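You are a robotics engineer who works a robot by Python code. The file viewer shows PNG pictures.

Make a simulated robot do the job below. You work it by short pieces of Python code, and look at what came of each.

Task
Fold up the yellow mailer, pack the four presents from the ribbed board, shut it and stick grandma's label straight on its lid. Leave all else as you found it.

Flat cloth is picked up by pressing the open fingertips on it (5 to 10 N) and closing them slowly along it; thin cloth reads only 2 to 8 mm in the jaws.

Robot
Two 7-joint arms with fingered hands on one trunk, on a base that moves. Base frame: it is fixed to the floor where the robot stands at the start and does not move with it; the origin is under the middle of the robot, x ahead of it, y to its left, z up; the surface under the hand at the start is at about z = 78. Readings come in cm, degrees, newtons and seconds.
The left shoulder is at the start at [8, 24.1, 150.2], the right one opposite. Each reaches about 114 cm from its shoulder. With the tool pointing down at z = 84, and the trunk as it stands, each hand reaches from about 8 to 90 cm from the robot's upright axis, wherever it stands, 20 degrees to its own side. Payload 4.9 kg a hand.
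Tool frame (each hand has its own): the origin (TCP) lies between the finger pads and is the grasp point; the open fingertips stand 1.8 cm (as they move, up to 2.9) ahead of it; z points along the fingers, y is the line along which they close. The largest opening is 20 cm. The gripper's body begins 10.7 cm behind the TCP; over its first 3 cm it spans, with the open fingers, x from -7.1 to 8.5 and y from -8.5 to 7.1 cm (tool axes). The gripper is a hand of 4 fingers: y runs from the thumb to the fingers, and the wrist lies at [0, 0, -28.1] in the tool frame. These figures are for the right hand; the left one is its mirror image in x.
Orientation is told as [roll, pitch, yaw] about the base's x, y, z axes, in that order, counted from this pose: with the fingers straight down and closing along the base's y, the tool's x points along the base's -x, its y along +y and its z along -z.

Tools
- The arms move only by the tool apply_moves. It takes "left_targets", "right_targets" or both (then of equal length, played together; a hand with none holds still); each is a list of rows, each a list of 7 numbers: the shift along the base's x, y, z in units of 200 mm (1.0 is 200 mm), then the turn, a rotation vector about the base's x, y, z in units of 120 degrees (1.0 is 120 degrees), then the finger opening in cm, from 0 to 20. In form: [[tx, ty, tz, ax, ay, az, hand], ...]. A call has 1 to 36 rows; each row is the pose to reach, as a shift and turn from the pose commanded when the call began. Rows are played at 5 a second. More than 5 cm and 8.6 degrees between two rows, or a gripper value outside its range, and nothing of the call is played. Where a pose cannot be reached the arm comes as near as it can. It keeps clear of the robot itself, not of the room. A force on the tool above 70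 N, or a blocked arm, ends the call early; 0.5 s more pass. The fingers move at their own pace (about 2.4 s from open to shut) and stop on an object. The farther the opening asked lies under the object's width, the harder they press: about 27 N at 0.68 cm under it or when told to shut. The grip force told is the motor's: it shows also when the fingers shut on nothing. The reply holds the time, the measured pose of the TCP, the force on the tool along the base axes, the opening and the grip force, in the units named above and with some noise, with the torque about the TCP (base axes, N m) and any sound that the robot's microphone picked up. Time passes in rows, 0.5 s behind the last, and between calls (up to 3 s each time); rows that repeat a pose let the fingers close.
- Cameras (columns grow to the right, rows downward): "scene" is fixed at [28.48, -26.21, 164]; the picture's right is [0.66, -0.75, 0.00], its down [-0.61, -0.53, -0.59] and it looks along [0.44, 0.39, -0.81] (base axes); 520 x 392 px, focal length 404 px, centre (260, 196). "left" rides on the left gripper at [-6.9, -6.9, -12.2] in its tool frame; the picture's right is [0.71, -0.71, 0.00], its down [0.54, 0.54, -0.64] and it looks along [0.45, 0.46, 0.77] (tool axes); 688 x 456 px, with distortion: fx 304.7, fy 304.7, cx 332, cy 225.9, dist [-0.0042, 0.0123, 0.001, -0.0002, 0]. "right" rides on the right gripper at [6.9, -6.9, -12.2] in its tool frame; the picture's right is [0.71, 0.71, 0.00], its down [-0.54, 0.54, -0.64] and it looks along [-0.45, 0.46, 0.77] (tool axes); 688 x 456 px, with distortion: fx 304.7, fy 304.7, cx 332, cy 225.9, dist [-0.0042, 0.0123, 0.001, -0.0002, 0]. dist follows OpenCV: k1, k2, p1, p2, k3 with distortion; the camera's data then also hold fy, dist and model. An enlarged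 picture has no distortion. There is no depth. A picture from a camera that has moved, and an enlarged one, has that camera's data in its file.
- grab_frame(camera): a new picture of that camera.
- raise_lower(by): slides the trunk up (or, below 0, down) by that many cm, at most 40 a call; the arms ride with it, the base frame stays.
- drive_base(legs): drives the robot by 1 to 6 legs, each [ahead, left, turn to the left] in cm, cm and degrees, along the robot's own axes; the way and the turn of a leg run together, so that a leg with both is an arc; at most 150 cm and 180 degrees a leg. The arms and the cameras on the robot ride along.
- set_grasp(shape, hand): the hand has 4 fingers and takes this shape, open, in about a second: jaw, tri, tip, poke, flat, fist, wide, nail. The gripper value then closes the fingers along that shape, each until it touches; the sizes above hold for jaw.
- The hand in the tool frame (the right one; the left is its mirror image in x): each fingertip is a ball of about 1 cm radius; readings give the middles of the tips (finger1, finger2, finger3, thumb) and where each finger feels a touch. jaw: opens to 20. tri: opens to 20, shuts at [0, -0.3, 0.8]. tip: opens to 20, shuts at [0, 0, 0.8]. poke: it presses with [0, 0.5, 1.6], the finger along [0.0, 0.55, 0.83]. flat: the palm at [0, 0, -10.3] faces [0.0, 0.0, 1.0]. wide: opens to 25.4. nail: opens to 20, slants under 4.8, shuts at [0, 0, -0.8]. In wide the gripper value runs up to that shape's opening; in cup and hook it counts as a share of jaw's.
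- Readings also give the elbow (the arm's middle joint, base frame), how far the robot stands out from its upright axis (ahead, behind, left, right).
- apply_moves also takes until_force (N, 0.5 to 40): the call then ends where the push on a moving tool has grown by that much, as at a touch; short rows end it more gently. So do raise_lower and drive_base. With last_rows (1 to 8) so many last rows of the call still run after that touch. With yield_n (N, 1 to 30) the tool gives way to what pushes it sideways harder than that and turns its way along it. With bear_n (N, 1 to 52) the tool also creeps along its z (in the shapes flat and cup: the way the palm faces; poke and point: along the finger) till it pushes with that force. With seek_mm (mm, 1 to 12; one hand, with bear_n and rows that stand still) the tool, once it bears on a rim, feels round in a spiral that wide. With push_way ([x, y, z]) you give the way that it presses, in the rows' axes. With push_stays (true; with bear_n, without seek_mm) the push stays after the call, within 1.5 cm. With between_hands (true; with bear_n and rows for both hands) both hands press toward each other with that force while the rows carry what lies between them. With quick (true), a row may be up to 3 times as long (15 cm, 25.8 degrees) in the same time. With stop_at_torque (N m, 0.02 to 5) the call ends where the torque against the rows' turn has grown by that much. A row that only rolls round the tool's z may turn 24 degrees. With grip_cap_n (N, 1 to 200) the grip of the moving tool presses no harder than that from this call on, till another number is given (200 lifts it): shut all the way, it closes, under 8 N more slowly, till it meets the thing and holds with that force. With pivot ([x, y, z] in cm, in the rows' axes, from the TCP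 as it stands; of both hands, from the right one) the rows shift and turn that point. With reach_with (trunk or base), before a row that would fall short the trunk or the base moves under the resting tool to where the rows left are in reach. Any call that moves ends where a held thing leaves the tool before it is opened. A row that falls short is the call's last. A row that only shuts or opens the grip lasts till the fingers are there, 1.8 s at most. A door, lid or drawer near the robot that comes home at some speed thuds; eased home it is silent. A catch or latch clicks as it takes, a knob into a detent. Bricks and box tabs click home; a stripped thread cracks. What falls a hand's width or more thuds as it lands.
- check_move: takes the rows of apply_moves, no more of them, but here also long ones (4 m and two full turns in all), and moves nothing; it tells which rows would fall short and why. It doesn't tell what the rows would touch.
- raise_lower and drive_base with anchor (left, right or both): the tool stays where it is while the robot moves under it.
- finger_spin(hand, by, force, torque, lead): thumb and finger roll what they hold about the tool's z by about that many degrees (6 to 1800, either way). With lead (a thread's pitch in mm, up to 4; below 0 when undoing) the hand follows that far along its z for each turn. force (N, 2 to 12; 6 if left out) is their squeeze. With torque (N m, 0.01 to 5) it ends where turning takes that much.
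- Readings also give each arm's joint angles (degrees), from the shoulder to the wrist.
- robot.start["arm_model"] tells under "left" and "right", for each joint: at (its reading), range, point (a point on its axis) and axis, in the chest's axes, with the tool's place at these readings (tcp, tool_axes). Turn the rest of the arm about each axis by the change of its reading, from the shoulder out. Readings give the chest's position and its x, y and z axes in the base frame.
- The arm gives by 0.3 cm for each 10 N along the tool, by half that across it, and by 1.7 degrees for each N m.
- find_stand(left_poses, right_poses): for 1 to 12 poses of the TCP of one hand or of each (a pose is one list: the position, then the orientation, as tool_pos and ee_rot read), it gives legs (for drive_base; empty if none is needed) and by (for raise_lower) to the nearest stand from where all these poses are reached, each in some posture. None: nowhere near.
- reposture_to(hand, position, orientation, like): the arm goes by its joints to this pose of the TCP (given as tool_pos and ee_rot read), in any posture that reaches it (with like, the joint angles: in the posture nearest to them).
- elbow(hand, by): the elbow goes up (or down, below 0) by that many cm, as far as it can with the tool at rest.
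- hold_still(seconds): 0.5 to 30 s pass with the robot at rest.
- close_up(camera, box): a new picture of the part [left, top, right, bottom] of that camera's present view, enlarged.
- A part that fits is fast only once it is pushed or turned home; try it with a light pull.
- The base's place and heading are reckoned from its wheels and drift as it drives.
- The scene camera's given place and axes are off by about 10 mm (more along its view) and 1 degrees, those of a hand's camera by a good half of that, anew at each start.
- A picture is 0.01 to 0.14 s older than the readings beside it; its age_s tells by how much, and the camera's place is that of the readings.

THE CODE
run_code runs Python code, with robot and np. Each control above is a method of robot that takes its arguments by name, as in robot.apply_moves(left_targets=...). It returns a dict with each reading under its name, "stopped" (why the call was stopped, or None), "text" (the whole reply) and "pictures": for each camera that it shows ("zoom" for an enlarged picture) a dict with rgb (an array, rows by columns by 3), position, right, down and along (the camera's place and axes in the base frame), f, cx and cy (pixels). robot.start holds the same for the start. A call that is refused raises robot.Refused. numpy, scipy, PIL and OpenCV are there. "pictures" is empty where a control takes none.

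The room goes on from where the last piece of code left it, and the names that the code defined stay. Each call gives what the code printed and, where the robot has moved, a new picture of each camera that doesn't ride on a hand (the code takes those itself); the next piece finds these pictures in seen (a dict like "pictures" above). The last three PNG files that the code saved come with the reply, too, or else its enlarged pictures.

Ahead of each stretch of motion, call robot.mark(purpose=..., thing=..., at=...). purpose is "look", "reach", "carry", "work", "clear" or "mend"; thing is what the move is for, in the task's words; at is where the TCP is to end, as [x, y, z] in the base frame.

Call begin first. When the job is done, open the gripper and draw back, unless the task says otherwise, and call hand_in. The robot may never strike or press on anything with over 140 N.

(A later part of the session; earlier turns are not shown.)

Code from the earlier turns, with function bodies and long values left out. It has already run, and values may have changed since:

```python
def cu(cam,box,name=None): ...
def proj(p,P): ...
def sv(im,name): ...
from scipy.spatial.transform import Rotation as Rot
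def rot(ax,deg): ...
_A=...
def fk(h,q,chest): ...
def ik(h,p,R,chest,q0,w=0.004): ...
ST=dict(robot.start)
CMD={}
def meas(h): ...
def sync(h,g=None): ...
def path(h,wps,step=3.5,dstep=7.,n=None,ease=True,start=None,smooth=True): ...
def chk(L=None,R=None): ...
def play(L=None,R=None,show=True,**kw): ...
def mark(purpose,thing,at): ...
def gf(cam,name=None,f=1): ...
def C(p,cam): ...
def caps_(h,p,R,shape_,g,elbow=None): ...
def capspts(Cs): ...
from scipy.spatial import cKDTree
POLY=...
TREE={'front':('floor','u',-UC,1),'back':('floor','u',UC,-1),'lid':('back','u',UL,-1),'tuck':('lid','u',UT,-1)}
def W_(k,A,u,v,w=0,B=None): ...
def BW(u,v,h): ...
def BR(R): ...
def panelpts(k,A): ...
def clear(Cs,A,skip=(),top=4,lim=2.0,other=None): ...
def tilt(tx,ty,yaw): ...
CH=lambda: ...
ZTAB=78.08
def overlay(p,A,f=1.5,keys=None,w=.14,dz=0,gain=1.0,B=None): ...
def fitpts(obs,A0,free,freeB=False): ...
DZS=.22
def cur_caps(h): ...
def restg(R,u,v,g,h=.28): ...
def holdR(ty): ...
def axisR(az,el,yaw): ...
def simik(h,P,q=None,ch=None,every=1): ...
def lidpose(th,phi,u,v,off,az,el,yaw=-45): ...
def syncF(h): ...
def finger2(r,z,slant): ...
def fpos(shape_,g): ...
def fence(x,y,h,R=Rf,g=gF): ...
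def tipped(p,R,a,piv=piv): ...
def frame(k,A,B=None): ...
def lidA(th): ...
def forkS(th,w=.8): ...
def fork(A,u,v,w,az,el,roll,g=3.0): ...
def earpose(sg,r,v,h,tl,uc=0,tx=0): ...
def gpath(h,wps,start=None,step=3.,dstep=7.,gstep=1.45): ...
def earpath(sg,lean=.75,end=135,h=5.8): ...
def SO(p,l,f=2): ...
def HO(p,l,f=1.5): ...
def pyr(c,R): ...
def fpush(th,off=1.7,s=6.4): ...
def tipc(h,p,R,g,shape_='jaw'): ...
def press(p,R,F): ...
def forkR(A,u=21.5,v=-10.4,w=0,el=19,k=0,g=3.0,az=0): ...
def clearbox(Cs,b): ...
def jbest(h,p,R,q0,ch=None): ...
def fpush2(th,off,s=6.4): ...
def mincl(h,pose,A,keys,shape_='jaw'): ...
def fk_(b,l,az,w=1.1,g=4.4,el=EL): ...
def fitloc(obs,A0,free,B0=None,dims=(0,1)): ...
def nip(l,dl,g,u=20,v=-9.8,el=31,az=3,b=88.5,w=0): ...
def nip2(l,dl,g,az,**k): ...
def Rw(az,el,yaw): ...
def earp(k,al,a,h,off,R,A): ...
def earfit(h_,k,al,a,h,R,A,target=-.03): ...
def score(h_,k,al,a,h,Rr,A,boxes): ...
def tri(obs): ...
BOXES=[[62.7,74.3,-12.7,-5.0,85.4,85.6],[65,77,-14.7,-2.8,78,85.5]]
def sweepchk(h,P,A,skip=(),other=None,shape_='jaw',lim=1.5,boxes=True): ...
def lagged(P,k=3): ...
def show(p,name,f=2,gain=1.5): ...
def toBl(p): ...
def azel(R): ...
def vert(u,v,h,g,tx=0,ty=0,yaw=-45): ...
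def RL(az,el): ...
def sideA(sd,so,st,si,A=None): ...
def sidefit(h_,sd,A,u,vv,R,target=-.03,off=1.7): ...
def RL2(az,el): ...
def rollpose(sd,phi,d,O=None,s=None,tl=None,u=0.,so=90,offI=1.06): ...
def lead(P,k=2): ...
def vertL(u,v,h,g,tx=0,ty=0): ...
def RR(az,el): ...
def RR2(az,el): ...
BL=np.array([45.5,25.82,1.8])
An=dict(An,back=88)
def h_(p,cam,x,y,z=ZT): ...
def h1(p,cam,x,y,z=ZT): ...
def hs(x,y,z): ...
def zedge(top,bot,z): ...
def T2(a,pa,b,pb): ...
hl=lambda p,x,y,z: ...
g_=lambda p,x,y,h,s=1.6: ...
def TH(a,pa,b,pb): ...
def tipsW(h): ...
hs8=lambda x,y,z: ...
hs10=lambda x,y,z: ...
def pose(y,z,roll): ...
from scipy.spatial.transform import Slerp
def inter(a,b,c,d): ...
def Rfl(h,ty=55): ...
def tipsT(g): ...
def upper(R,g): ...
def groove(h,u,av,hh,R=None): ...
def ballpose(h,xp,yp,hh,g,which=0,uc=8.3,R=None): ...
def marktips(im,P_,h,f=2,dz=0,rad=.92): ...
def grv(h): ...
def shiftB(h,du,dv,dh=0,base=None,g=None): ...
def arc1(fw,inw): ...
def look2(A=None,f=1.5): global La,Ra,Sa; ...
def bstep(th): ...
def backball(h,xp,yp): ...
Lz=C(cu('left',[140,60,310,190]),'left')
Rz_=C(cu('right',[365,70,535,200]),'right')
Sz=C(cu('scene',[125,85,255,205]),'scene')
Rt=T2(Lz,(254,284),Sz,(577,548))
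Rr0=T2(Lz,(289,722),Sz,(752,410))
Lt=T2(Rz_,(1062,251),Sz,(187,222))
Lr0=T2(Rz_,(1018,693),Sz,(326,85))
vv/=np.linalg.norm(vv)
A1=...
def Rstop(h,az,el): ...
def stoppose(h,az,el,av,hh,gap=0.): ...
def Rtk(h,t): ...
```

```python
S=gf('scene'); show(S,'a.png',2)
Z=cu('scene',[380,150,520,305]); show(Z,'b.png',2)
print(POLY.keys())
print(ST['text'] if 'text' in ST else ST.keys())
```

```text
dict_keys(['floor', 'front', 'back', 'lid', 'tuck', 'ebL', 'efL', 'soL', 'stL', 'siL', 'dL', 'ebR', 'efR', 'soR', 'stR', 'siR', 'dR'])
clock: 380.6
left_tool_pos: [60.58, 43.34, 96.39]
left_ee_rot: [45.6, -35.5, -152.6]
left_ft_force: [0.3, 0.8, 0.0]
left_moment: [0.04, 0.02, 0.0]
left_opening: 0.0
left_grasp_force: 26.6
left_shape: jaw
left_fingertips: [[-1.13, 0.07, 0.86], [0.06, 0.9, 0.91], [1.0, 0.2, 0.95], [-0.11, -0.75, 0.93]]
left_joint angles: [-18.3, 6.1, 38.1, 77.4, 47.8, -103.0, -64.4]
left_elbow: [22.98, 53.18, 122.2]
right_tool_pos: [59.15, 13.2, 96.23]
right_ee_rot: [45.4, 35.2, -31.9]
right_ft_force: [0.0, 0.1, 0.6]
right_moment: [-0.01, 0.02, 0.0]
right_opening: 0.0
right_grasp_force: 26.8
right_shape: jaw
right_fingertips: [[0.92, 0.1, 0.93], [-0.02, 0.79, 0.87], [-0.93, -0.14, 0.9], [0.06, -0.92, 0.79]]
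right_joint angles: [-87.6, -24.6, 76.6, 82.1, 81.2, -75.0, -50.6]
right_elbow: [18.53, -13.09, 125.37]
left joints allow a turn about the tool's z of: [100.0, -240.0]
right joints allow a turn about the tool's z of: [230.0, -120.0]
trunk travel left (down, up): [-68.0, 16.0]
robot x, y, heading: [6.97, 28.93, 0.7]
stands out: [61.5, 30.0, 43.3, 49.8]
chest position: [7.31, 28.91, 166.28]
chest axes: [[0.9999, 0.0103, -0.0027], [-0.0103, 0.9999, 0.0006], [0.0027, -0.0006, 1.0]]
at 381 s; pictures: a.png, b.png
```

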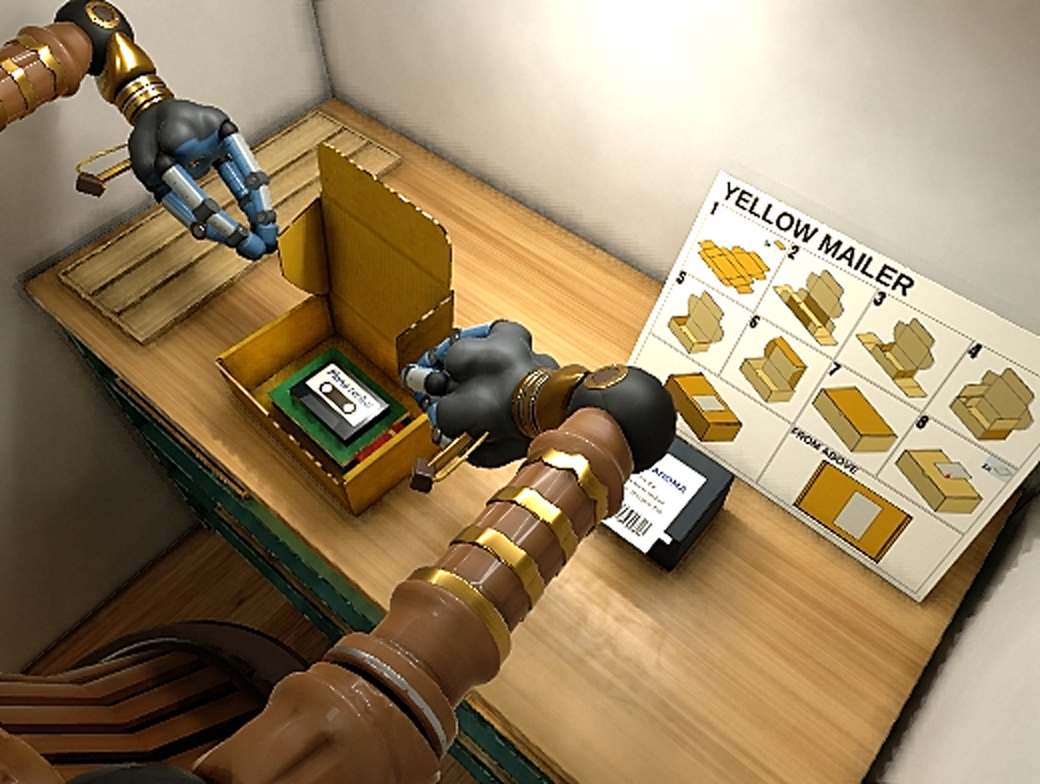

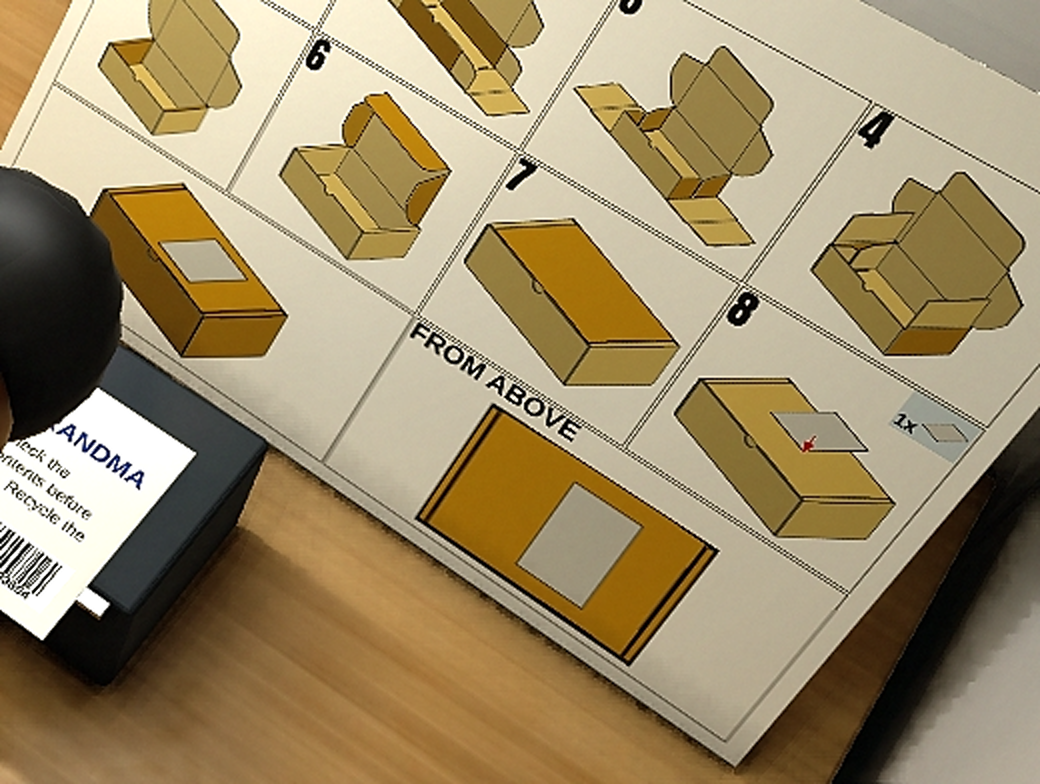

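```python
print(POLY['tuck']); print(POLY['dR']); print(POLY['front']); print(TREE['tuck'],TREE['lid'],TREE['dR'])
sync('left',0); sync('right',0)
qL=np.array(ST['left_joint angles']); qR=np.array(ST['right_joint angles'])
print(_A['right'][5], _A['left'][5])
for dz in (0,-5,-8,-12,-16):
    ch=CH()+np.array([0,0,dz]); print('dz',dz)
    for az,el,av,hh in((10,45,9.5,5.),(15,55,9.5,5.5),(20,45,8.5,5),(20,60,9.5,6)):
        p,R,g=stoppose('left',az,el,av,hh,.3); q,e=ik('left',p,R,ch,qL); q,e=ik('left',p,R,ch,q)
        print('   L',az,el,av,hh,p.round(1),q.round(),round(e,1), clear(caps_('left',p,R,'jaw',0),An,top=3) if dz==0 else '')
    for t,u,hh in((15,11.3,32),(25,11.3,32),(15,8,30),(25,8,30),(25,-4,14),(25,-8,9)):
        q,e=ik('right',BW(u,3,hh),Rtk('right',t),ch,qR); q,e=ik('right',BW(u,3,hh),Rtk('right',t),ch,q)
        print('   R',t,u,hh,q.round(),round(e,1))
```

```text
[(31.11, 10.75), (36.5, 10.75), (37.8, 10.2), (38.38, 8.8), (38.38, -8.8), (37.8, -10.2), (36.5, -10.75), (31.11, -10.75)]
[(16, -11.2), (16.3, -12.5), (17.1, -13.9), (18.4, -15.2), (20.3, -16.7), (22.6, -18.1), (28.1, -18.1), (30.55, -11.2)]
[(-15.7, 12.02), (-7.92, 12.02), (-7.92, -12.02), (-15.7, -12.02)]
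('lid', 'u', 31.11, -1) ('back', 'u', 15.76, -1) ('lid', 'v', -11.2, -1)
[[-107.  107.]
 [ -66.  124.]
 [-147.  147.]
 [   2.  147.]
 [-164.  164.]
 [-115.  115.]
 [-172.  172.]] [[-107.  107.]
 [ -66.  124.]
 [-147.  147.]
 [   2.  147.]
 [-164.  164.]
 [-115.  115.]
 [-172.  172.]]
dz 0
   L 10 45 9.5 5.0 [68.  38.5 83.2] [ -3.  31.  25.  26.  27. -80. -84.] 0.0 [(-1.1, 'm0', 'back'), (-1.1, 'm0', 'dL'), (-1.1, 'm0', 'lid')]
   L 15 55 9.5 5.5 [68.2 38.4 83.9] [-11.  25.  24.  42.  21. -83. -78.] 0.0 [(-1.2, 'm0', 'dL'), (-1.2, 'm0', 'lid'), (-1.2, 'p0', 'dL')]
   L 20 45 8.5 5 [68.1 37.4 83.2] [ -1.  39.  24.  11.  20. -76. -92.] 1.1 [(-1.2, 'm0', 'dL'), (-1.1, 'm0', 'lid'), (-1.0, 'p0', 'dL')]
   L 20 60 9.5 6 [68.3 38.3 84.5] [-13.  24.  22.  46.  17. -84. -77.] 0.0 [(-1.3, 'p0', 'dL'), (-1.1, 'm0', 'lid'), (-1.0, 'm0', 'dL')]
   R 15 11.3 32 [-72.  19.  52. 102. -20. -99. -28.] 0.0
   R 25 11.3 32 [-83.  13.  57. 106. -22. -90. -23.] 0.0
   R 15 8 30 [-79.  14.  55. 104. -18. -98. -24.] 0.0
   R 25 8 30 [-92.   7.  61. 108. -19. -90. -16.] 0.0
   R 25 -4 14 [-103.  -15.   44.  100.  -12.  -78.   20.] 0.0
   R 25 -8 9 [-103.  -16.   38.   95.  -14.  -73.   28.] 0.0
dz -5
   L 10 45 9.5 5.0 [68.  38.5 83.2] [-10.  23.  29.  48.  28. -91. -77.] 0.0 
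   L 15 55 9.5 5.5 [68.2 38.4 83.9] [-15.  21.  26.  57.  22. -92. -73.] 0.0 
   L 20 45 8.5 5 [68.1 37.4 83.2] [ -7.  30.  23.  36.  25. -91. -84.] 0.0 
   L 20 60 9.5 6 [68.3 38.3 84.5] [-16.  21.  24.  59.  18. -93. -74.] 0.0 
   R 15 11.3 32 [ -69.   21.   49.  106.  -22. -105.  -30.] 0.0
   R 25 11.3 32 [-80.  16.  55. 111. -23. -96. -26.] 0.0
   R 15 8 30 [ -77.   16.   52.  109.  -20. -104.  -27.] 0.0
   R 25 8 30 [-88.  10.  58. 113. -21. -96. -21.] 0.0
   R 25 -4 14 [-104.  -16.   45.  107.  -11.  -84.   18.] 0.0
   R 25 -8 9 [-103.  -18.   38.  102.  -13.  -80.   26.] 0.0
dz -8
   L 10 45 9.5 5.0 [68.  38.5 83.2] [-13.  21.  30.  56.  30. -95. -73.] 0.0 
   L 15 55 9.5 5.5 [68.2 38.4 83.9] [-17.  19.  27.  63.  23. -96. -70.] 0.0 
   L 20 45 8.5 5 [68.1 37.4 83.2] [-10.  26.  25.  46.  26. -97. -80.] 0.0 
   L 20 60 9.5 6 [68.3 38.3 84.5] [-18.  20.  24.  65.  19. -97. -71.] 0.0 
   R 15 11.3 32 [ -68.   23.   47.  108.  -24. -108.  -32.] 0.0
   R 25 11.3 32 [-78.  18.  53. 113. -25. -99. -28.] 0.0
   R 15 8 30 [ -74.   18.   50.  111.  -22. -108.  -28.] 0.0
   R 25 8 30 [-85.  12.  56. 115. -23. -99. -23.] 0.0
   R 25 -4 14 [-104.  -15.   47.  111.  -11.  -88.   16.] 0.0
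   R 25 -8 9 [-103.  -18.   38.  107.  -12.  -84.   25.] 0.0
dz -12
   L 10 45 9.5 5.0 [68.  38.5 83.2] [ -15.   19.   31.   64.   31. -101.  -69.] 0.0 
   L 15 55 9.5 5.5 [68.2 38.4 83.9] [ -18.   18.   27.   70.   24. -101.  -67.] 0.0 
   L 20 45 8.5 5 [68.1 37.4 83.2] [ -12.   24.   26.   57.   28. -103.  -76.] 0.0 
   L 20 60 9.5 6 [68.3 38.3 84.5] [ -19.   19.   24.   72.   20. -103.  -69.] 0.0 
   R 15 11.3 32 [ -65.   25.   44.  110.  -25. -113.  -34.] 0.0
   R 25 11.3 32 [ -75.   20.   49.  115.  -27. -104.  -31.] 0.0
   R 15 8 30 [ -71.   21.   47.  114.  -24. -112.  -31.] 0.0
   R 25 8 30 [ -82.   16.   53.  118.  -25. -103.  -27.] 0.0
   R 25 -4 14 [-105.  -15.   49.  116.  -11.  -93.   14.] 0.0
   R 25 -8 9 [-104.  -18.   40.  112.  -11.  -89.   23.] 0.0
dz -16
   L 10 45 9.5 5.0 [68.  38.5 83.2] [ -17.   18.   31.   72.   33. -105.  -65.] 0.0 
   L 15 55 9.5 5.5 [68.2 38.4 83.9] [ -19.   18.   27.   77.   25. -106.  -64.] 0.0 
   L 20 45 8.5 5 [68.1 37.4 83.2] [ -14.   23.   27.   65.   29. -108.  -72.] 0.0 
   L 20 60 9.5 6 [68.3 38.3 84.5] [ -19.   18.   24.   78.   20. -108.  -66.] 0.0 
   R 15 11.3 32 [ -68.   31.   48.  112.  -32. -115.  -40.] 0.0
   R 25 11.3 32 [ -71.   24.   46.  118.  -29. -108.  -34.] 0.0
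   R 15 8 30 [ -74.   27.   52.  116.  -30. -115.  -37.] 0.0
   R 25 8 30 [ -78.   19.   50.  121.  -28. -108.  -30.] 0.0
   R 25 -4 14 [-107.  -13.   52.  120.  -11.  -98.   11.] 0.0
   R 25 -8 9 [-104.  -18.   42.  117.  -11.  -94.   21.] 0.0
at 381 s; pictures: none, as the robot has not moved
```

```python
import itertools
def stop2(az,el,roll,av,hh,gap,g=0):
    R=Rstop('left',az,el)@rot('z',roll+1e-9); T=tipsT(g)@R.T; ub=BW(1,0,0)-BW(0,0,0); i=np.argmin(T@ub)
    uw=7.92+.14+(hh-.14)*np.tan(np.radians(90-An['back']))
    return (BW(uw+1.1+gap,av,hh)-T[i],R,g)
trees={k:cKDTree(panelpts(k,An)) for k in('lid','dL','back','soL','stL')}
res=[]
for az,el,roll,av,hh in itertools.product((15,25,35),(25,35,45),(-20,0,20,45),(10.,10.8),(3.5,5)):
    p,R,g=stop2(az,el,roll,av,hh,0.1); Cs=caps_('left',p,R,'jaw',g); P,Rr,N=capspts(Cs)
    d={k:(t.query(P)[0]-Rr-.14).min() for k,t in trees.items()}; tab=(P[:,2]-ZTAB-Rr).min()
    if min(d['lid'],d['dL'])>0.7 and d['back']>-0.1 and tab>1.0:
        out=[]
        for dz in(-4,-8,-12):
            q,e=ik('left',p,R,CH()+[0,0,dz],qL); q,e=ik('left',p,R,CH()+[0,0,dz],q); out.append((int(q[3]),int(q[5]),round(e,1)))
        print(az,el,roll,av,hh,{k:round(v,1) for k,v in d.items()},round(tab,1),out)
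```

```text
25 25 0 10.8 5 {'lid': np.float64(0.9), 'dL': np.float64(1.0), 'back': np.float64(-0.1), 'soL': np.float64(0.5), 'stL': np.float64(1.0)} 2.3 [(11, -91, np.float64(5.8)), (11, -95, np.float64(3.7)), (11, -98, np.float64(1.8))]
25 25 45 10.8 5 {'lid': np.float64(1.0), 'dL': np.float64(1.1), 'back': np.float64(-0.1), 'soL': np.float64(0.4), 'stL': np.float64(1.7)} 1.6 [(11, -90, np.float64(5.5)), (11, -94, np.float64(3.5)), (11, -98, np.float64(1.5))]
35 25 0 10.8 5 {'lid': np.float64(1.0), 'dL': np.float64(1.1), 'back': np.float64(0.1), 'soL': np.float64(0.7), 'stL': np.float64(1.4)} 2.3 [(11, -94, np.float64(7.6)), (11, -97, np.float64(5.6)), (11, -101, np.float64(3.7))]
35 25 20 10.0 5 {'lid': np.float64(0.8), 'dL': np.float64(1.0), 'back': np.float64(0.0), 'soL': np.float64(0.6), 'stL': np.float64(1.3)} 1.6 [(11, -93, np.float64(7.5)), (11, -97, np.float64(5.5)), (11, -101, np.float64(3.5))]
35 25 20 10.8 5 {'lid': np.float64(1.3), 'dL': np.float64(1.4), 'back': np.float64(0.1), 'soL': np.float64(0.7), 'stL': np.float64(1.6)} 1.6 [(11, -93, np.float64(7.5)), (11, -97, np.float64(5.5)), (11, -101, np.float64(3.6))]
35 25 45 10.0 5 {'lid': np.float64(1.0), 'dL': np.float64(1.3), 'back': np.float64(0.1), 'soL': np.float64(0.7), 'stL': np.float64(1.8)} 1.6 [(11, -92, np.float64(7.3)), (11, -96, np.float64(5.3)), (11, -100, np.float64(3.3))]
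35 25 45 10.8 5 {'lid': np.float64(1.0), 'dL': np.float64(1.1), 'back': np.float64(0.1), 'soL': np.float64(0.7), 'stL': np.float64(2.0)} 1.6 [(11, -93, np.float64(7.3)), (11, -97, np.float64(5.3)), (11, -101, np.float64(3.4))]
35 35 0 10.8 3.5 {'lid': np.float64(1.2), 'dL': np.float64(1.3), 'back': np.float64(-0.0), 'soL': np.float64(0.4), 'stL': np.float64(1.1)} 1.3 [(11, -88, np.float64(5.2)), (11, -92, np.float64(3.2)), (11, -96, np.float64(1.3))]
35 35 20 10.8 3.5 {'lid': np.float64(1.8), 'dL': np.float64(2.0), 'back': np.float64(-0.0), 'soL': np.float64(0.3), 'stL': np.float64(1.6)} 1.4 [(11, -88, np.float64(5.1)), (11, -92, np.float64(3.1)), (11, -96, np.float64(1.2))]
35 35 20 10.8 5 {'lid': np.float64(1.0), 'dL': np.float64(1.1), 'back': np.float64(-0.0), 'soL': np.float64(0.5), 'stL': np.float64(1.1)} 2.9 [(11, -89, np.float64(4.4)), (11, -93, np.float64(2.5)), (11, -97, np.float64(0.6))]
35 35 45 10.0 3.5 {'lid': np.float64(0.9), 'dL': np.float64(0.9), 'back': np.float64(0.0), 'soL': np.float64(0.4), 'stL': np.float64(2.1)} 1.4 [(11, -87, np.float64(4.8)), (11, -91, np.float64(2.8)), (11, -95, np.float64(0.9))]
35 35 45 10.0 5 {'lid': np.float64(0.8), 'dL': np.float64(0.9), 'back': np.float64(0.0), 'soL': np.float64(0.5), 'stL': np.float64(1.3)} 2.9 [(11, -88, np.float64(4.2)), (11, -93, np.float64(2.2)), (11, -97, np.float64(0.3))]
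35 35 45 10.8 3.5 {'lid': np.float64(0.9), 'dL': np.float64(0.9), 'back': np.float64(0.1), 'soL': np.float64(0.4), 'stL': np.float64(2.2)} 1.4 [(11, -87, np.float64(4.9)), (11, -92, np.float64(2.9)), (11, -96, np.float64(1.0))]
35 35 45 10.8 5 {'lid': np.float64(0.8), 'dL': np.float64(0.9), 'back': np.float64(0.1), 'soL': np.float64(0.6), 'stL': np.float64(1.6)} 2.9 [(11, -89, np.float64(4.2)), (11, -93, np.float64(2.3)), (11, -97, np.float64(0.4))]
at 381 s; pictures: none, as the robot has not moved
```

```python
def ee(a): a=np.radians(a); return np.array([-np.sin(a),np.cos(a)])   # (u,h) unit vec, a from vertical, forward +
def hingeUH(A): 
    p=toBl(W_('back',A,15.76,0,0)); return np.array([p[0],p[2]])
def tipUH(A):
    p=toBl(W_('tuck',A,38.38,0,0)); return np.array([p[0],p[2]])
print(hingeUH(An),tipUH(An))
VT=4.0
def gpose(uh,t,v=VT):
    R=Rtk('right',t); return (BW(uh[0],v,uh[1])-R@np.array([0,0,1.42]),R,0)
T0=tipUH(An)
print(toBl(CMD['right'][0]),toBl(CMD['left'][0]))
Rm=Slerp([0,1],Rot.from_matrix([CMD['right'][1],Rtk('right',15)]))
wR=[(BW(3.2,-15.5,26),Rm(.3).as_matrix(),0),(BW(6.5,-7,33.6),Rm(.75).as_matrix(),0),gpose(T0+np.array([0,1.5]),15)]
PR=path('right',wR)
STOP=stop2(10,48,0,9.0,5.0,0.15)
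WAIT=(STOP[0]+BW(1,7,1)-BW(0,0,0),STOP[1],0)
PL=path('left',[(BW(6,17,13),None,0),WAIT],n=len(PR))
sweepchk('right',PR,An,other=PL); sweepchk('left',PL,An)
chk(PL,PR)
A30=dict(An,lid=35,tuck=90)
print(clear(caps_('left',STOP[0],STOP[1],'jaw',0),A30,top=6)); chk(PL+path('left',[STOP],start=WAIT),None)
```

```text
[8.83469858 7.94645789] [11.47379065 30.41197798]
[  2.96212325 -15.19336453  18.15      ] [ 3.18139901 14.979743   18.31      ]
   0 [59.2 13.  98.6] [ 42.  32. -35.] 0.0 [] 
   1 [ 59.2  12.9 100.9] [ 38.  29. -37.] 0.0 [] 
   2 [ 59.3  12.9 103.1] [ 34.  25. -39.] 0.0 [] 
   3 [ 59.5  13.1 105.4] [ 30.  20. -42.] 0.0 [] 
   4 [ 60.2  14.7 107.9] [ 27.  15. -44.] 0.0 [] 
   5 [ 61.3  17.3 110.2] [ 23.   9. -45.] 0.0 [] 
   6 [ 62.5  20.1 111.5] [ 19.   4. -47.] 0.0 [] 
   7 [ 63.6  22.6 111.7] [ 17.  -0. -47.] 0.0 [] 
   8 [ 64.8  25.1 111.7] [ 15.  -3. -48.] 0.0 [] 
   9 [ 65.9  27.5 111.6] [ 14.  -6. -48.] 0.0 [] 
   10 [ 67.   29.8 111.5] [ 12.  -8. -48.] 0.0 [(1.2, 'd1', 'tuck'), (1.2, 'd2', 'tuck'), (1.5, 'd3', 'tuck')] 
   11 [ 68.1  32.1 111.4] [ 11. -11. -48.] 0.0 [(0.8, 'd0', 'tuck'), (0.8, 'd3', 'tuck'), (1.1, 'd1', 'tuck')] 
   0 [61.  43.8 95.5] [  46.  -35. -153.] 0.0 [] 
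   1 [61.4 44.3 94.6] [  46.  -35. -153.] 0.0 [] 
   2 [62.  44.7 93.5] [  46.  -35. -153.] 0.0 [] 
   3 [62.6 45.1 92.4] [  46.  -35. -153.] 0.0 [] 
   4 [63.4 45.2 91.2] [  46.  -35. -153.] 0.0 [] 
   5 [64.2 45.2 90. ] [  44.  -34. -153.] 0.0 [] 
   6 [65.1 45.2 88.9] [  41.  -33. -153.] 0.0 [] 
   7 [66.  45.2 87.7] [  39.  -32. -154.] 0.0 [] 
   8 [66.8 45.2 86.7] [  37.  -31. -154.] 0.0 [] 
   9 [67.7 45.1 85.8] [  36.  -30. -155.] 0.0 [] 
   10 [68.5 45.1 85. ] [  34.  -29. -155.] 0.0 [] 
   11 [69.2 45.  84.3] [  32.  -28. -156.] 0.0 [] 
check: every row is in reach
left fingertips at the last pose, as now bent (base frame): [[68.2, 43.9, 83.9], [69.5, 43.8, 83.7], [69.9, 44.7, 82.9], [68.6, 44.8, 83.0]]
right fingertips at the last pose, as now bent (base frame): [[67.9, 32.7, 110.2], [68.9, 32.5, 110.5], [69.0, 31.2, 110.5], [67.7, 31.4, 110.3]]
[(-1.2, 'm0', 'lid'), (-1.1, 'p0', 'dL'), (-1.1, 'p0', 'lid'), (-1.0, 'm0', 'back'), (-1.0, 'm0', 'dL'), (-0.9, 'd0', 'back')]
check: every row is in reach
left fingertips at the last pose, as now bent (base frame): [[66.9, 37.0, 82.9], [68.2, 36.8, 82.7], [68.6, 37.7, 81.9], [67.3, 37.9, 82.0]]
at 381 s; pictures: scene
```

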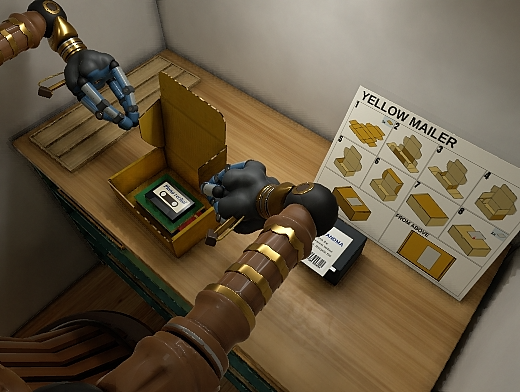

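```python
def clr(p,R,g,A,keys=('lid','dL','back','soL')):
    P,Rr,N=capspts(caps_('left',p,R,'jaw',g)); out={}
    for k in keys:
        d=cKDTree(panelpts(k,A)).query(P)[0]-Rr-.14; out[k]=(round(float(d.min()),2),N[d.argmin()])
    return out
for az,el,roll,av,hh in itertools.product((10,20),(40,50),(0,20),(9.5,),(6.5,7.1)):
    p,R,g=stop2(az,el,roll,av,hh,0.3)
    q,e=ik('left',p,R,CH(),qL); q,e=ik('left',p,R,CH(),q)
    print(az,el,roll,av,hh,clr(p,R,g,dict(An,lid=37)),clr(p,R,g,dict(An,lid=50),('lid',)),int(q[3]),round(e,1))
```

```text
10 40 0 9.5 6.5 {'lid': (-0.33, 'd0'), 'dL': (-0.25, 'm0'), 'back': (-0.34, 'd0'), 'soL': (0.7, 'd3')} {'lid': (-0.33, 'd0')} 11 0.1
10 40 0 9.5 7.1 {'lid': (-0.07, 'd0'), 'dL': (0.11, 'm0'), 'back': (-0.07, 'd0'), 'soL': (0.76, 'm3')} {'lid': (-0.07, 'd0')} 20 0.0
10 40 20 9.5 6.5 {'lid': (-0.63, 'm0'), 'dL': (-0.63, 'm0'), 'back': (-0.55, 'd0'), 'soL': (0.22, 'm0')} {'lid': (-0.56, 'd0')} 12 0.0
10 40 20 9.5 7.1 {'lid': (-0.27, 'm0'), 'dL': (-0.28, 'm0'), 'back': (-0.26, 'd0'), 'soL': (0.68, 'm0')} {'lid': (-0.26, 'd0')} 21 0.0
10 50 0 9.5 6.5 {'lid': (-0.32, 'd0'), 'dL': (-0.08, 'm0'), 'back': (-0.32, 'd0'), 'soL': (0.69, 'm3')} {'lid': (-0.32, 'd0')} 42 0.0
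10 50 0 9.5 7.1 {'lid': (-0.07, 'd0'), 'dL': (0.26, 'm0'), 'back': (-0.07, 'd0'), 'soL': (0.75, 'm3')} {'lid': (-0.07, 'd0')} 44 0.0
10 50 20 9.5 6.5 {'lid': (-0.61, 'm0'), 'dL': (-0.62, 'm0'), 'back': (-0.56, 'd0'), 'soL': (0.63, 'm0')} {'lid': (-0.56, 'd0')} 42 0.0
10 50 20 9.5 7.1 {'lid': (-0.25, 'm0'), 'dL': (-0.26, 'm0'), 'back': (-0.23, 'd0'), 'soL': (1.03, 'm0')} {'lid': (-0.23, 'd0')} 44 0.0
20 40 0 9.5 6.5 {'lid': (-0.15, 'd0'), 'dL': (-0.03, 'm0'), 'back': (-0.15, 'd0'), 'soL': (0.94, 'm0')} {'lid': (-0.15, 'd0')} 11 1.9
20 40 0 9.5 7.1 {'lid': (0.05, 'd0'), 'dL': (0.29, 'd0'), 'back': (0.05, 'd0'), 'soL': (1.3, 'd3')} {'lid': (0.05, 'd0')} 11 1.6
20 40 20 9.5 6.5 {'lid': (-0.35, 'd0'), 'dL': (-0.31, 'd0'), 'back': (-0.34, 'd0'), 'soL': (0.39, 'm0')} {'lid': (-0.35, 'd0')} 11 1.8
20 40 20 9.5 7.1 {'lid': (-0.09, 'd0'), 'dL': (0.01, 'd0'), 'back': (-0.09, 'd0'), 'soL': (0.83, 'm0')} {'lid': (-0.09, 'd0')} 11 1.5
20 50 0 9.5 6.5 {'lid': (-0.21, 'd0'), 'dL': (0.04, 'm0'), 'back': (-0.21, 'd0'), 'soL': (1.18, 'm0')} {'lid': (-0.21, 'd0')} 29 0.0
20 50 0 9.5 7.1 {'lid': (0.02, 'd0'), 'dL': (0.37, 'm0'), 'back': (0.02, 'd0'), 'soL': (1.31, 'd3')} {'lid': (0.02, 'd0')} 32 0.0
20 50 20 9.5 6.5 {'lid': (-0.37, 'd0'), 'dL': (-0.36, 'm0'), 'back': (-0.38, 'd0'), 'soL': (0.65, 'm0')} {'lid': (-0.37, 'd0')} 29 0.0
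20 50 20 9.5 7.1 {'lid': (-0.12, 'd0'), 'dL': (0.01, 'm0'), 'back': (-0.12, 'd0'), 'soL': (1.07, 'm0')} {'lid': (-0.12, 'd0')} 32 0.0
at 381 s; pictures: none, as the robot has not moved
```

```python
STOP=stop2(12,52,0,9.5,6.9,0.55)
WAIT=(STOP[0]+BW(.5,6,1)-BW(0,0,0),STOP[1],0)
print(clr(*WAIT,An), clr(*STOP,dict(An,lid=37)))
PL=path('left',[(BW(6,16.5,13.5),None,0),WAIT],n=len(PR))
print([min(v[0] for v in clr(*p,An).values()) for p in PL])
mark('reach','tuck flap of the yellow mailer',PR[-1][0])
r=play(PL,PR)
Rp=C(gf('right'),'right'); Sa=C(cu('scene',[80,30,290,240]),'scene')
sv(overlay(Rp,An,1.6,gain=1.5,w=.14,keys=['lid','dL','dR','tuck','front']),'a.png'); sv(overlay(Sa,An,2,dz=DZS,gain=1.6,w=0,keys=['lid','tuck','front']),'b.png')
Lp=C(gf('left'),'left'); sv(overlay(Lp,An,1.6,gain=1.5,w=.14,keys=['lid','dL','back','soL']),'c.png')
```

```text
{'lid': (3.63, 'd0'), 'dL': (3.62, 'd0'), 'back': (2.91, 'd0'), 'soL': (3.17, 'd0')} {'lid': (0.07, 'd0'), 'dL': (0.4, 'm0'), 'back': (0.08, 'd0'), 'soL': (1.07, 'm3')}
[2.25, 2.61, 2.94, 3.15, 3.14, 3.09, 3.02, 2.69, 2.47, 2.54, 2.65, 2.91]
t 385.8 stopped: None | left joints allow a turn about the tool's z of: [90.0, -270.0] / right joints allow a turn about the tool's z of: [160.0, -150.0]
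   L [69.19, 44.31, 85.83] [29.0, -25.8, -156.0] F [0.0, -0.4, 0.2] op 0.0 gf 27.2 q [-9, 26, 33, 45, 17, -89, -82] el [38, 52, 127]
   R [67.99, 32.25, 111.27] [10.8, -10.4, -48.8] F [-0.7, 0.2, 0.1] op 0.0 gf 27.1 q [-80, 23, 62, 104, -25, -98, -32] el [22, 23, 126]
at 386 s; pictures: scene, a.png, b.png, c.png
```

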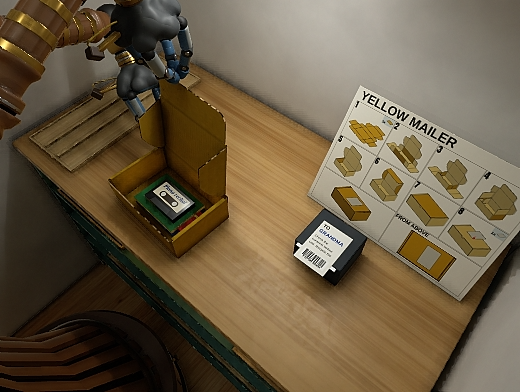

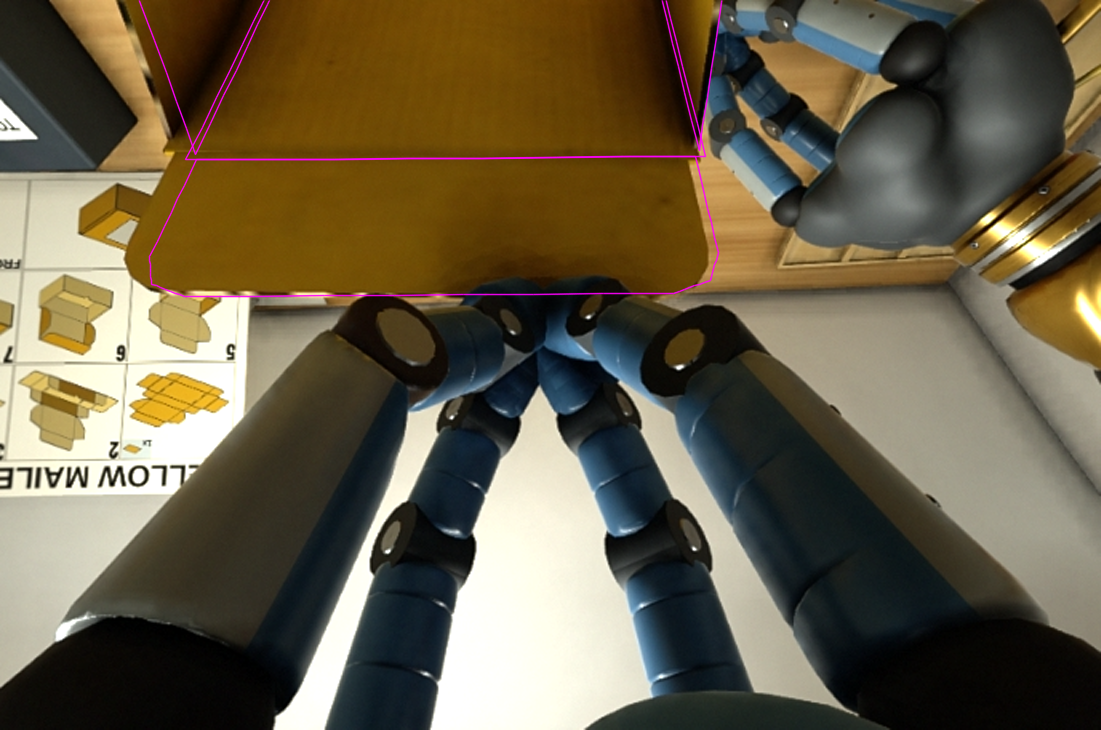

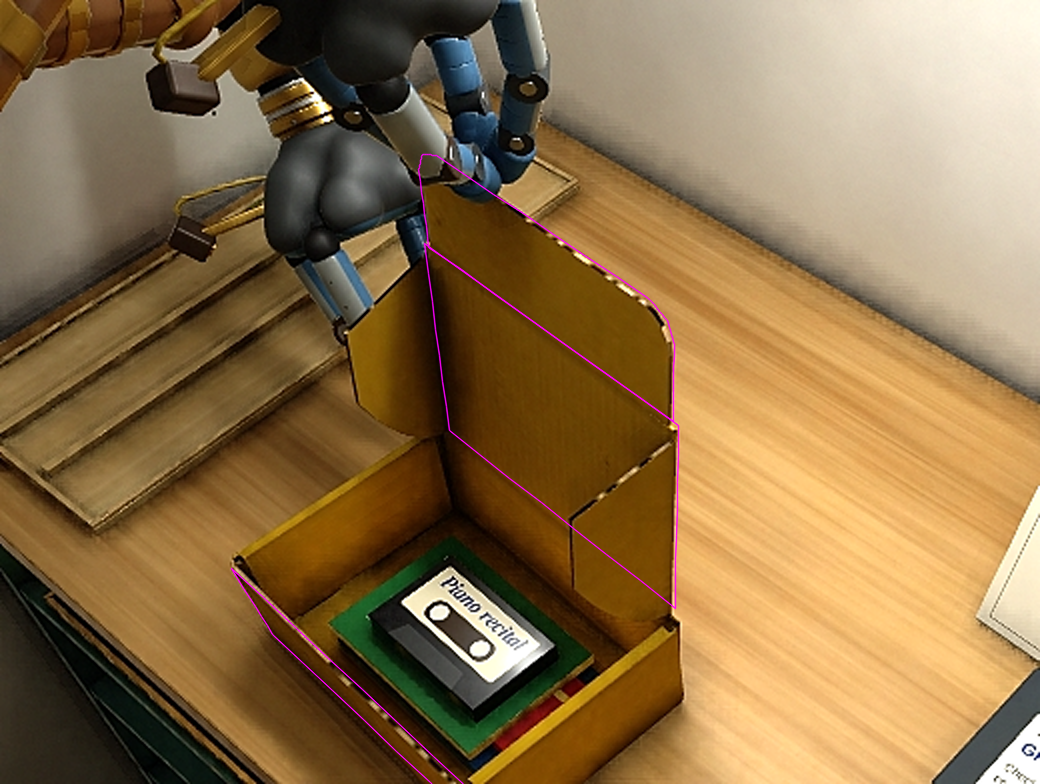

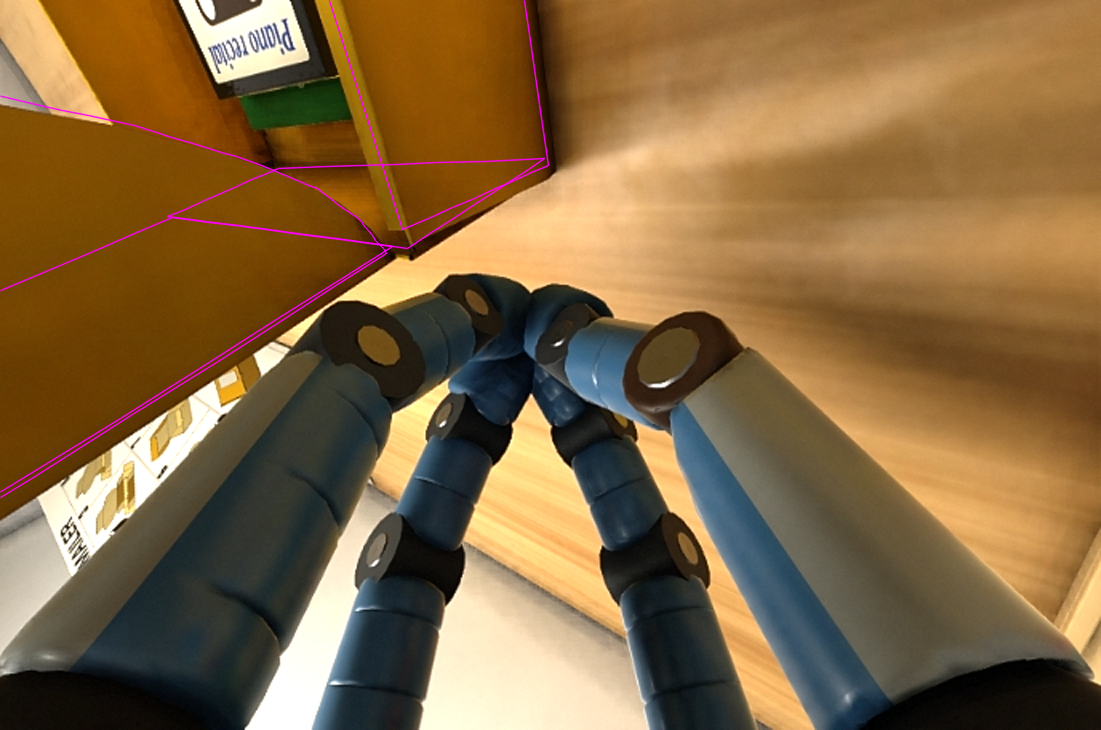

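```python
print(DZS)
Rz=C(cu('right',[270,140,410,240]),'right'); Sz=C(cu('scene',[155,40,225,100]),'scene')
print(Rz['rgb'].shape,Sz['rgb'].shape)
from PIL import Image, ImageDraw
def ov2(p,A,f,hands,dz=0,keys=('tuck','lid'),gain=1.7,w=0):
    im=overlay(p,A,f,gain=gain,w=w,keys=list(keys),dz=dz)
    im=im if isinstance(im,Image.Image) else Image.fromarray(np.uint8(im)); d=ImageDraw.Draw(im)
    for h in hands:
        for T in tipsW(h):
            T=T+[0,0,dz]; c=np.array(proj(p,T))*f; rr=0.92*p['f']*f/((T-np.array(p['position']))@np.array(p['along']))
            d.ellipse([c[0]-rr,c[1]-rr,c[0]+rr,c[1]+rr],outline=(0,255,0))
    return im
ov2(Rz,An,1.5,['right']).save('a.png'); ov2(Sz,An,2,['right'],dz=DZS).save('b.png')
```

```text
0.22
(452, 688, 3) (392, 520, 3)
at 386 s; pictures: a.png, b.png
```

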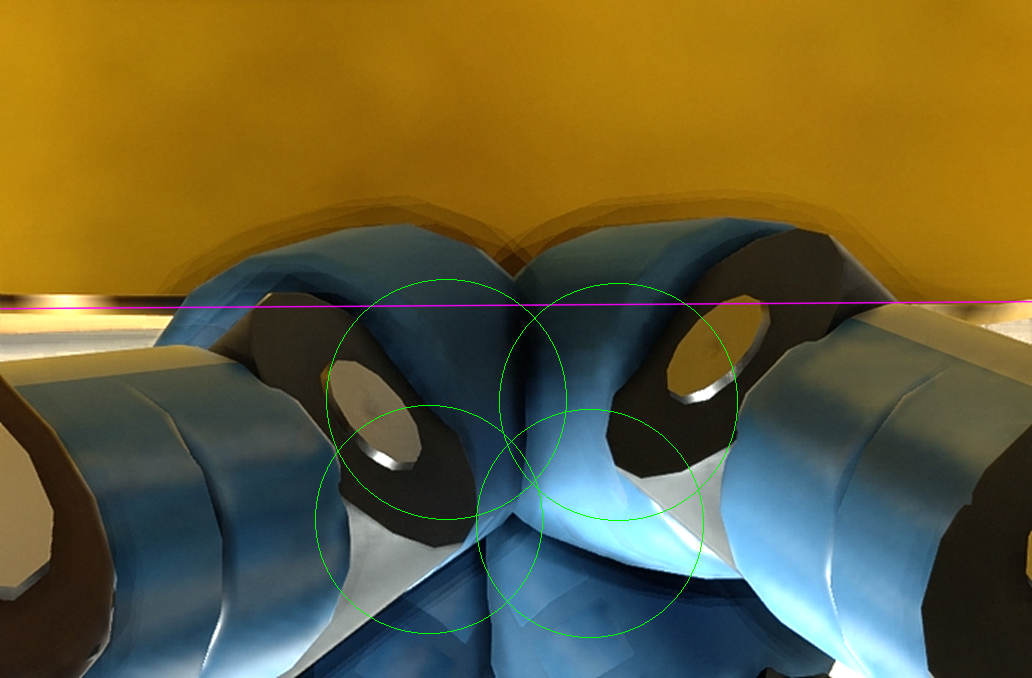

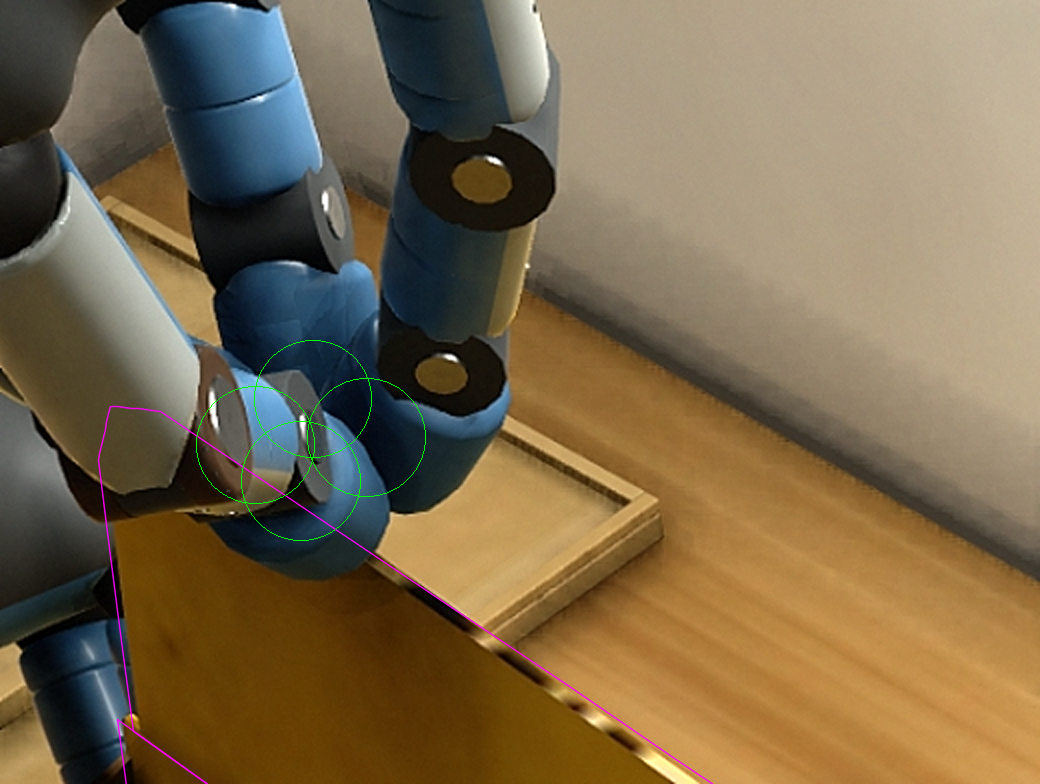

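```python
P=path('right',[gpose(T0+np.array([0,-0.35]),15)],step=.5,ease=False)
mark('reach','tuck flap of the yellow mailer',P[-1][0])
r=play(None,P,until_force=2.2)
def grp():
    p,R=meas('right'); q=toBl(p+R@np.array([0,0,1.42])); return np.array([q[0],q[2]]),q[1]
print(grp(),T0)
Rz=C(cu('right',[150,0,530,260]),'right'); Sz=C(cu('scene',[130,40,260,180]),'scene')
ov2(Rz,An,1.5,['right']).save('a.png'); ov2(Sz,An,2,['right'],dz=DZS).save('b.png')
```

```text
t 387.0 stopped: stopped in row 3 (right hand): the force on the tool changed by as much as was asked; the commanded pose now lies on the row's line, as far along as the tool got | right joints allow a turn about the tool's z of: [170.0, -150.0] / stopped in row 3 (right hand): the force on the tool changed by as much as was asked; the commanded pose now lies on the row's line, as far along as the tool got
   L [69.24, 44.36, 85.79] [29.0, -25.8, -156.0] F [-1.0, -0.2, 0.5] op 0.0 gf 27.5 q [-9, 26, 33, 45, 17, -89, -82] el [38, 52, 127]
   R [68.11, 32.03, 110.39] [10.7, -10.4, -48.7] F [0.2, 0.2, 0.6] op 0.0 gf 27.4 q [-80, 22, 62, 103, -25, -98, -32] el [22, 23, 125]
(array([11.52385033, 30.93761272]), np.float64(3.9804580793636894)) [11.47379065 30.41197798]
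at 387 s; pictures: scene, a.png, b.png
```

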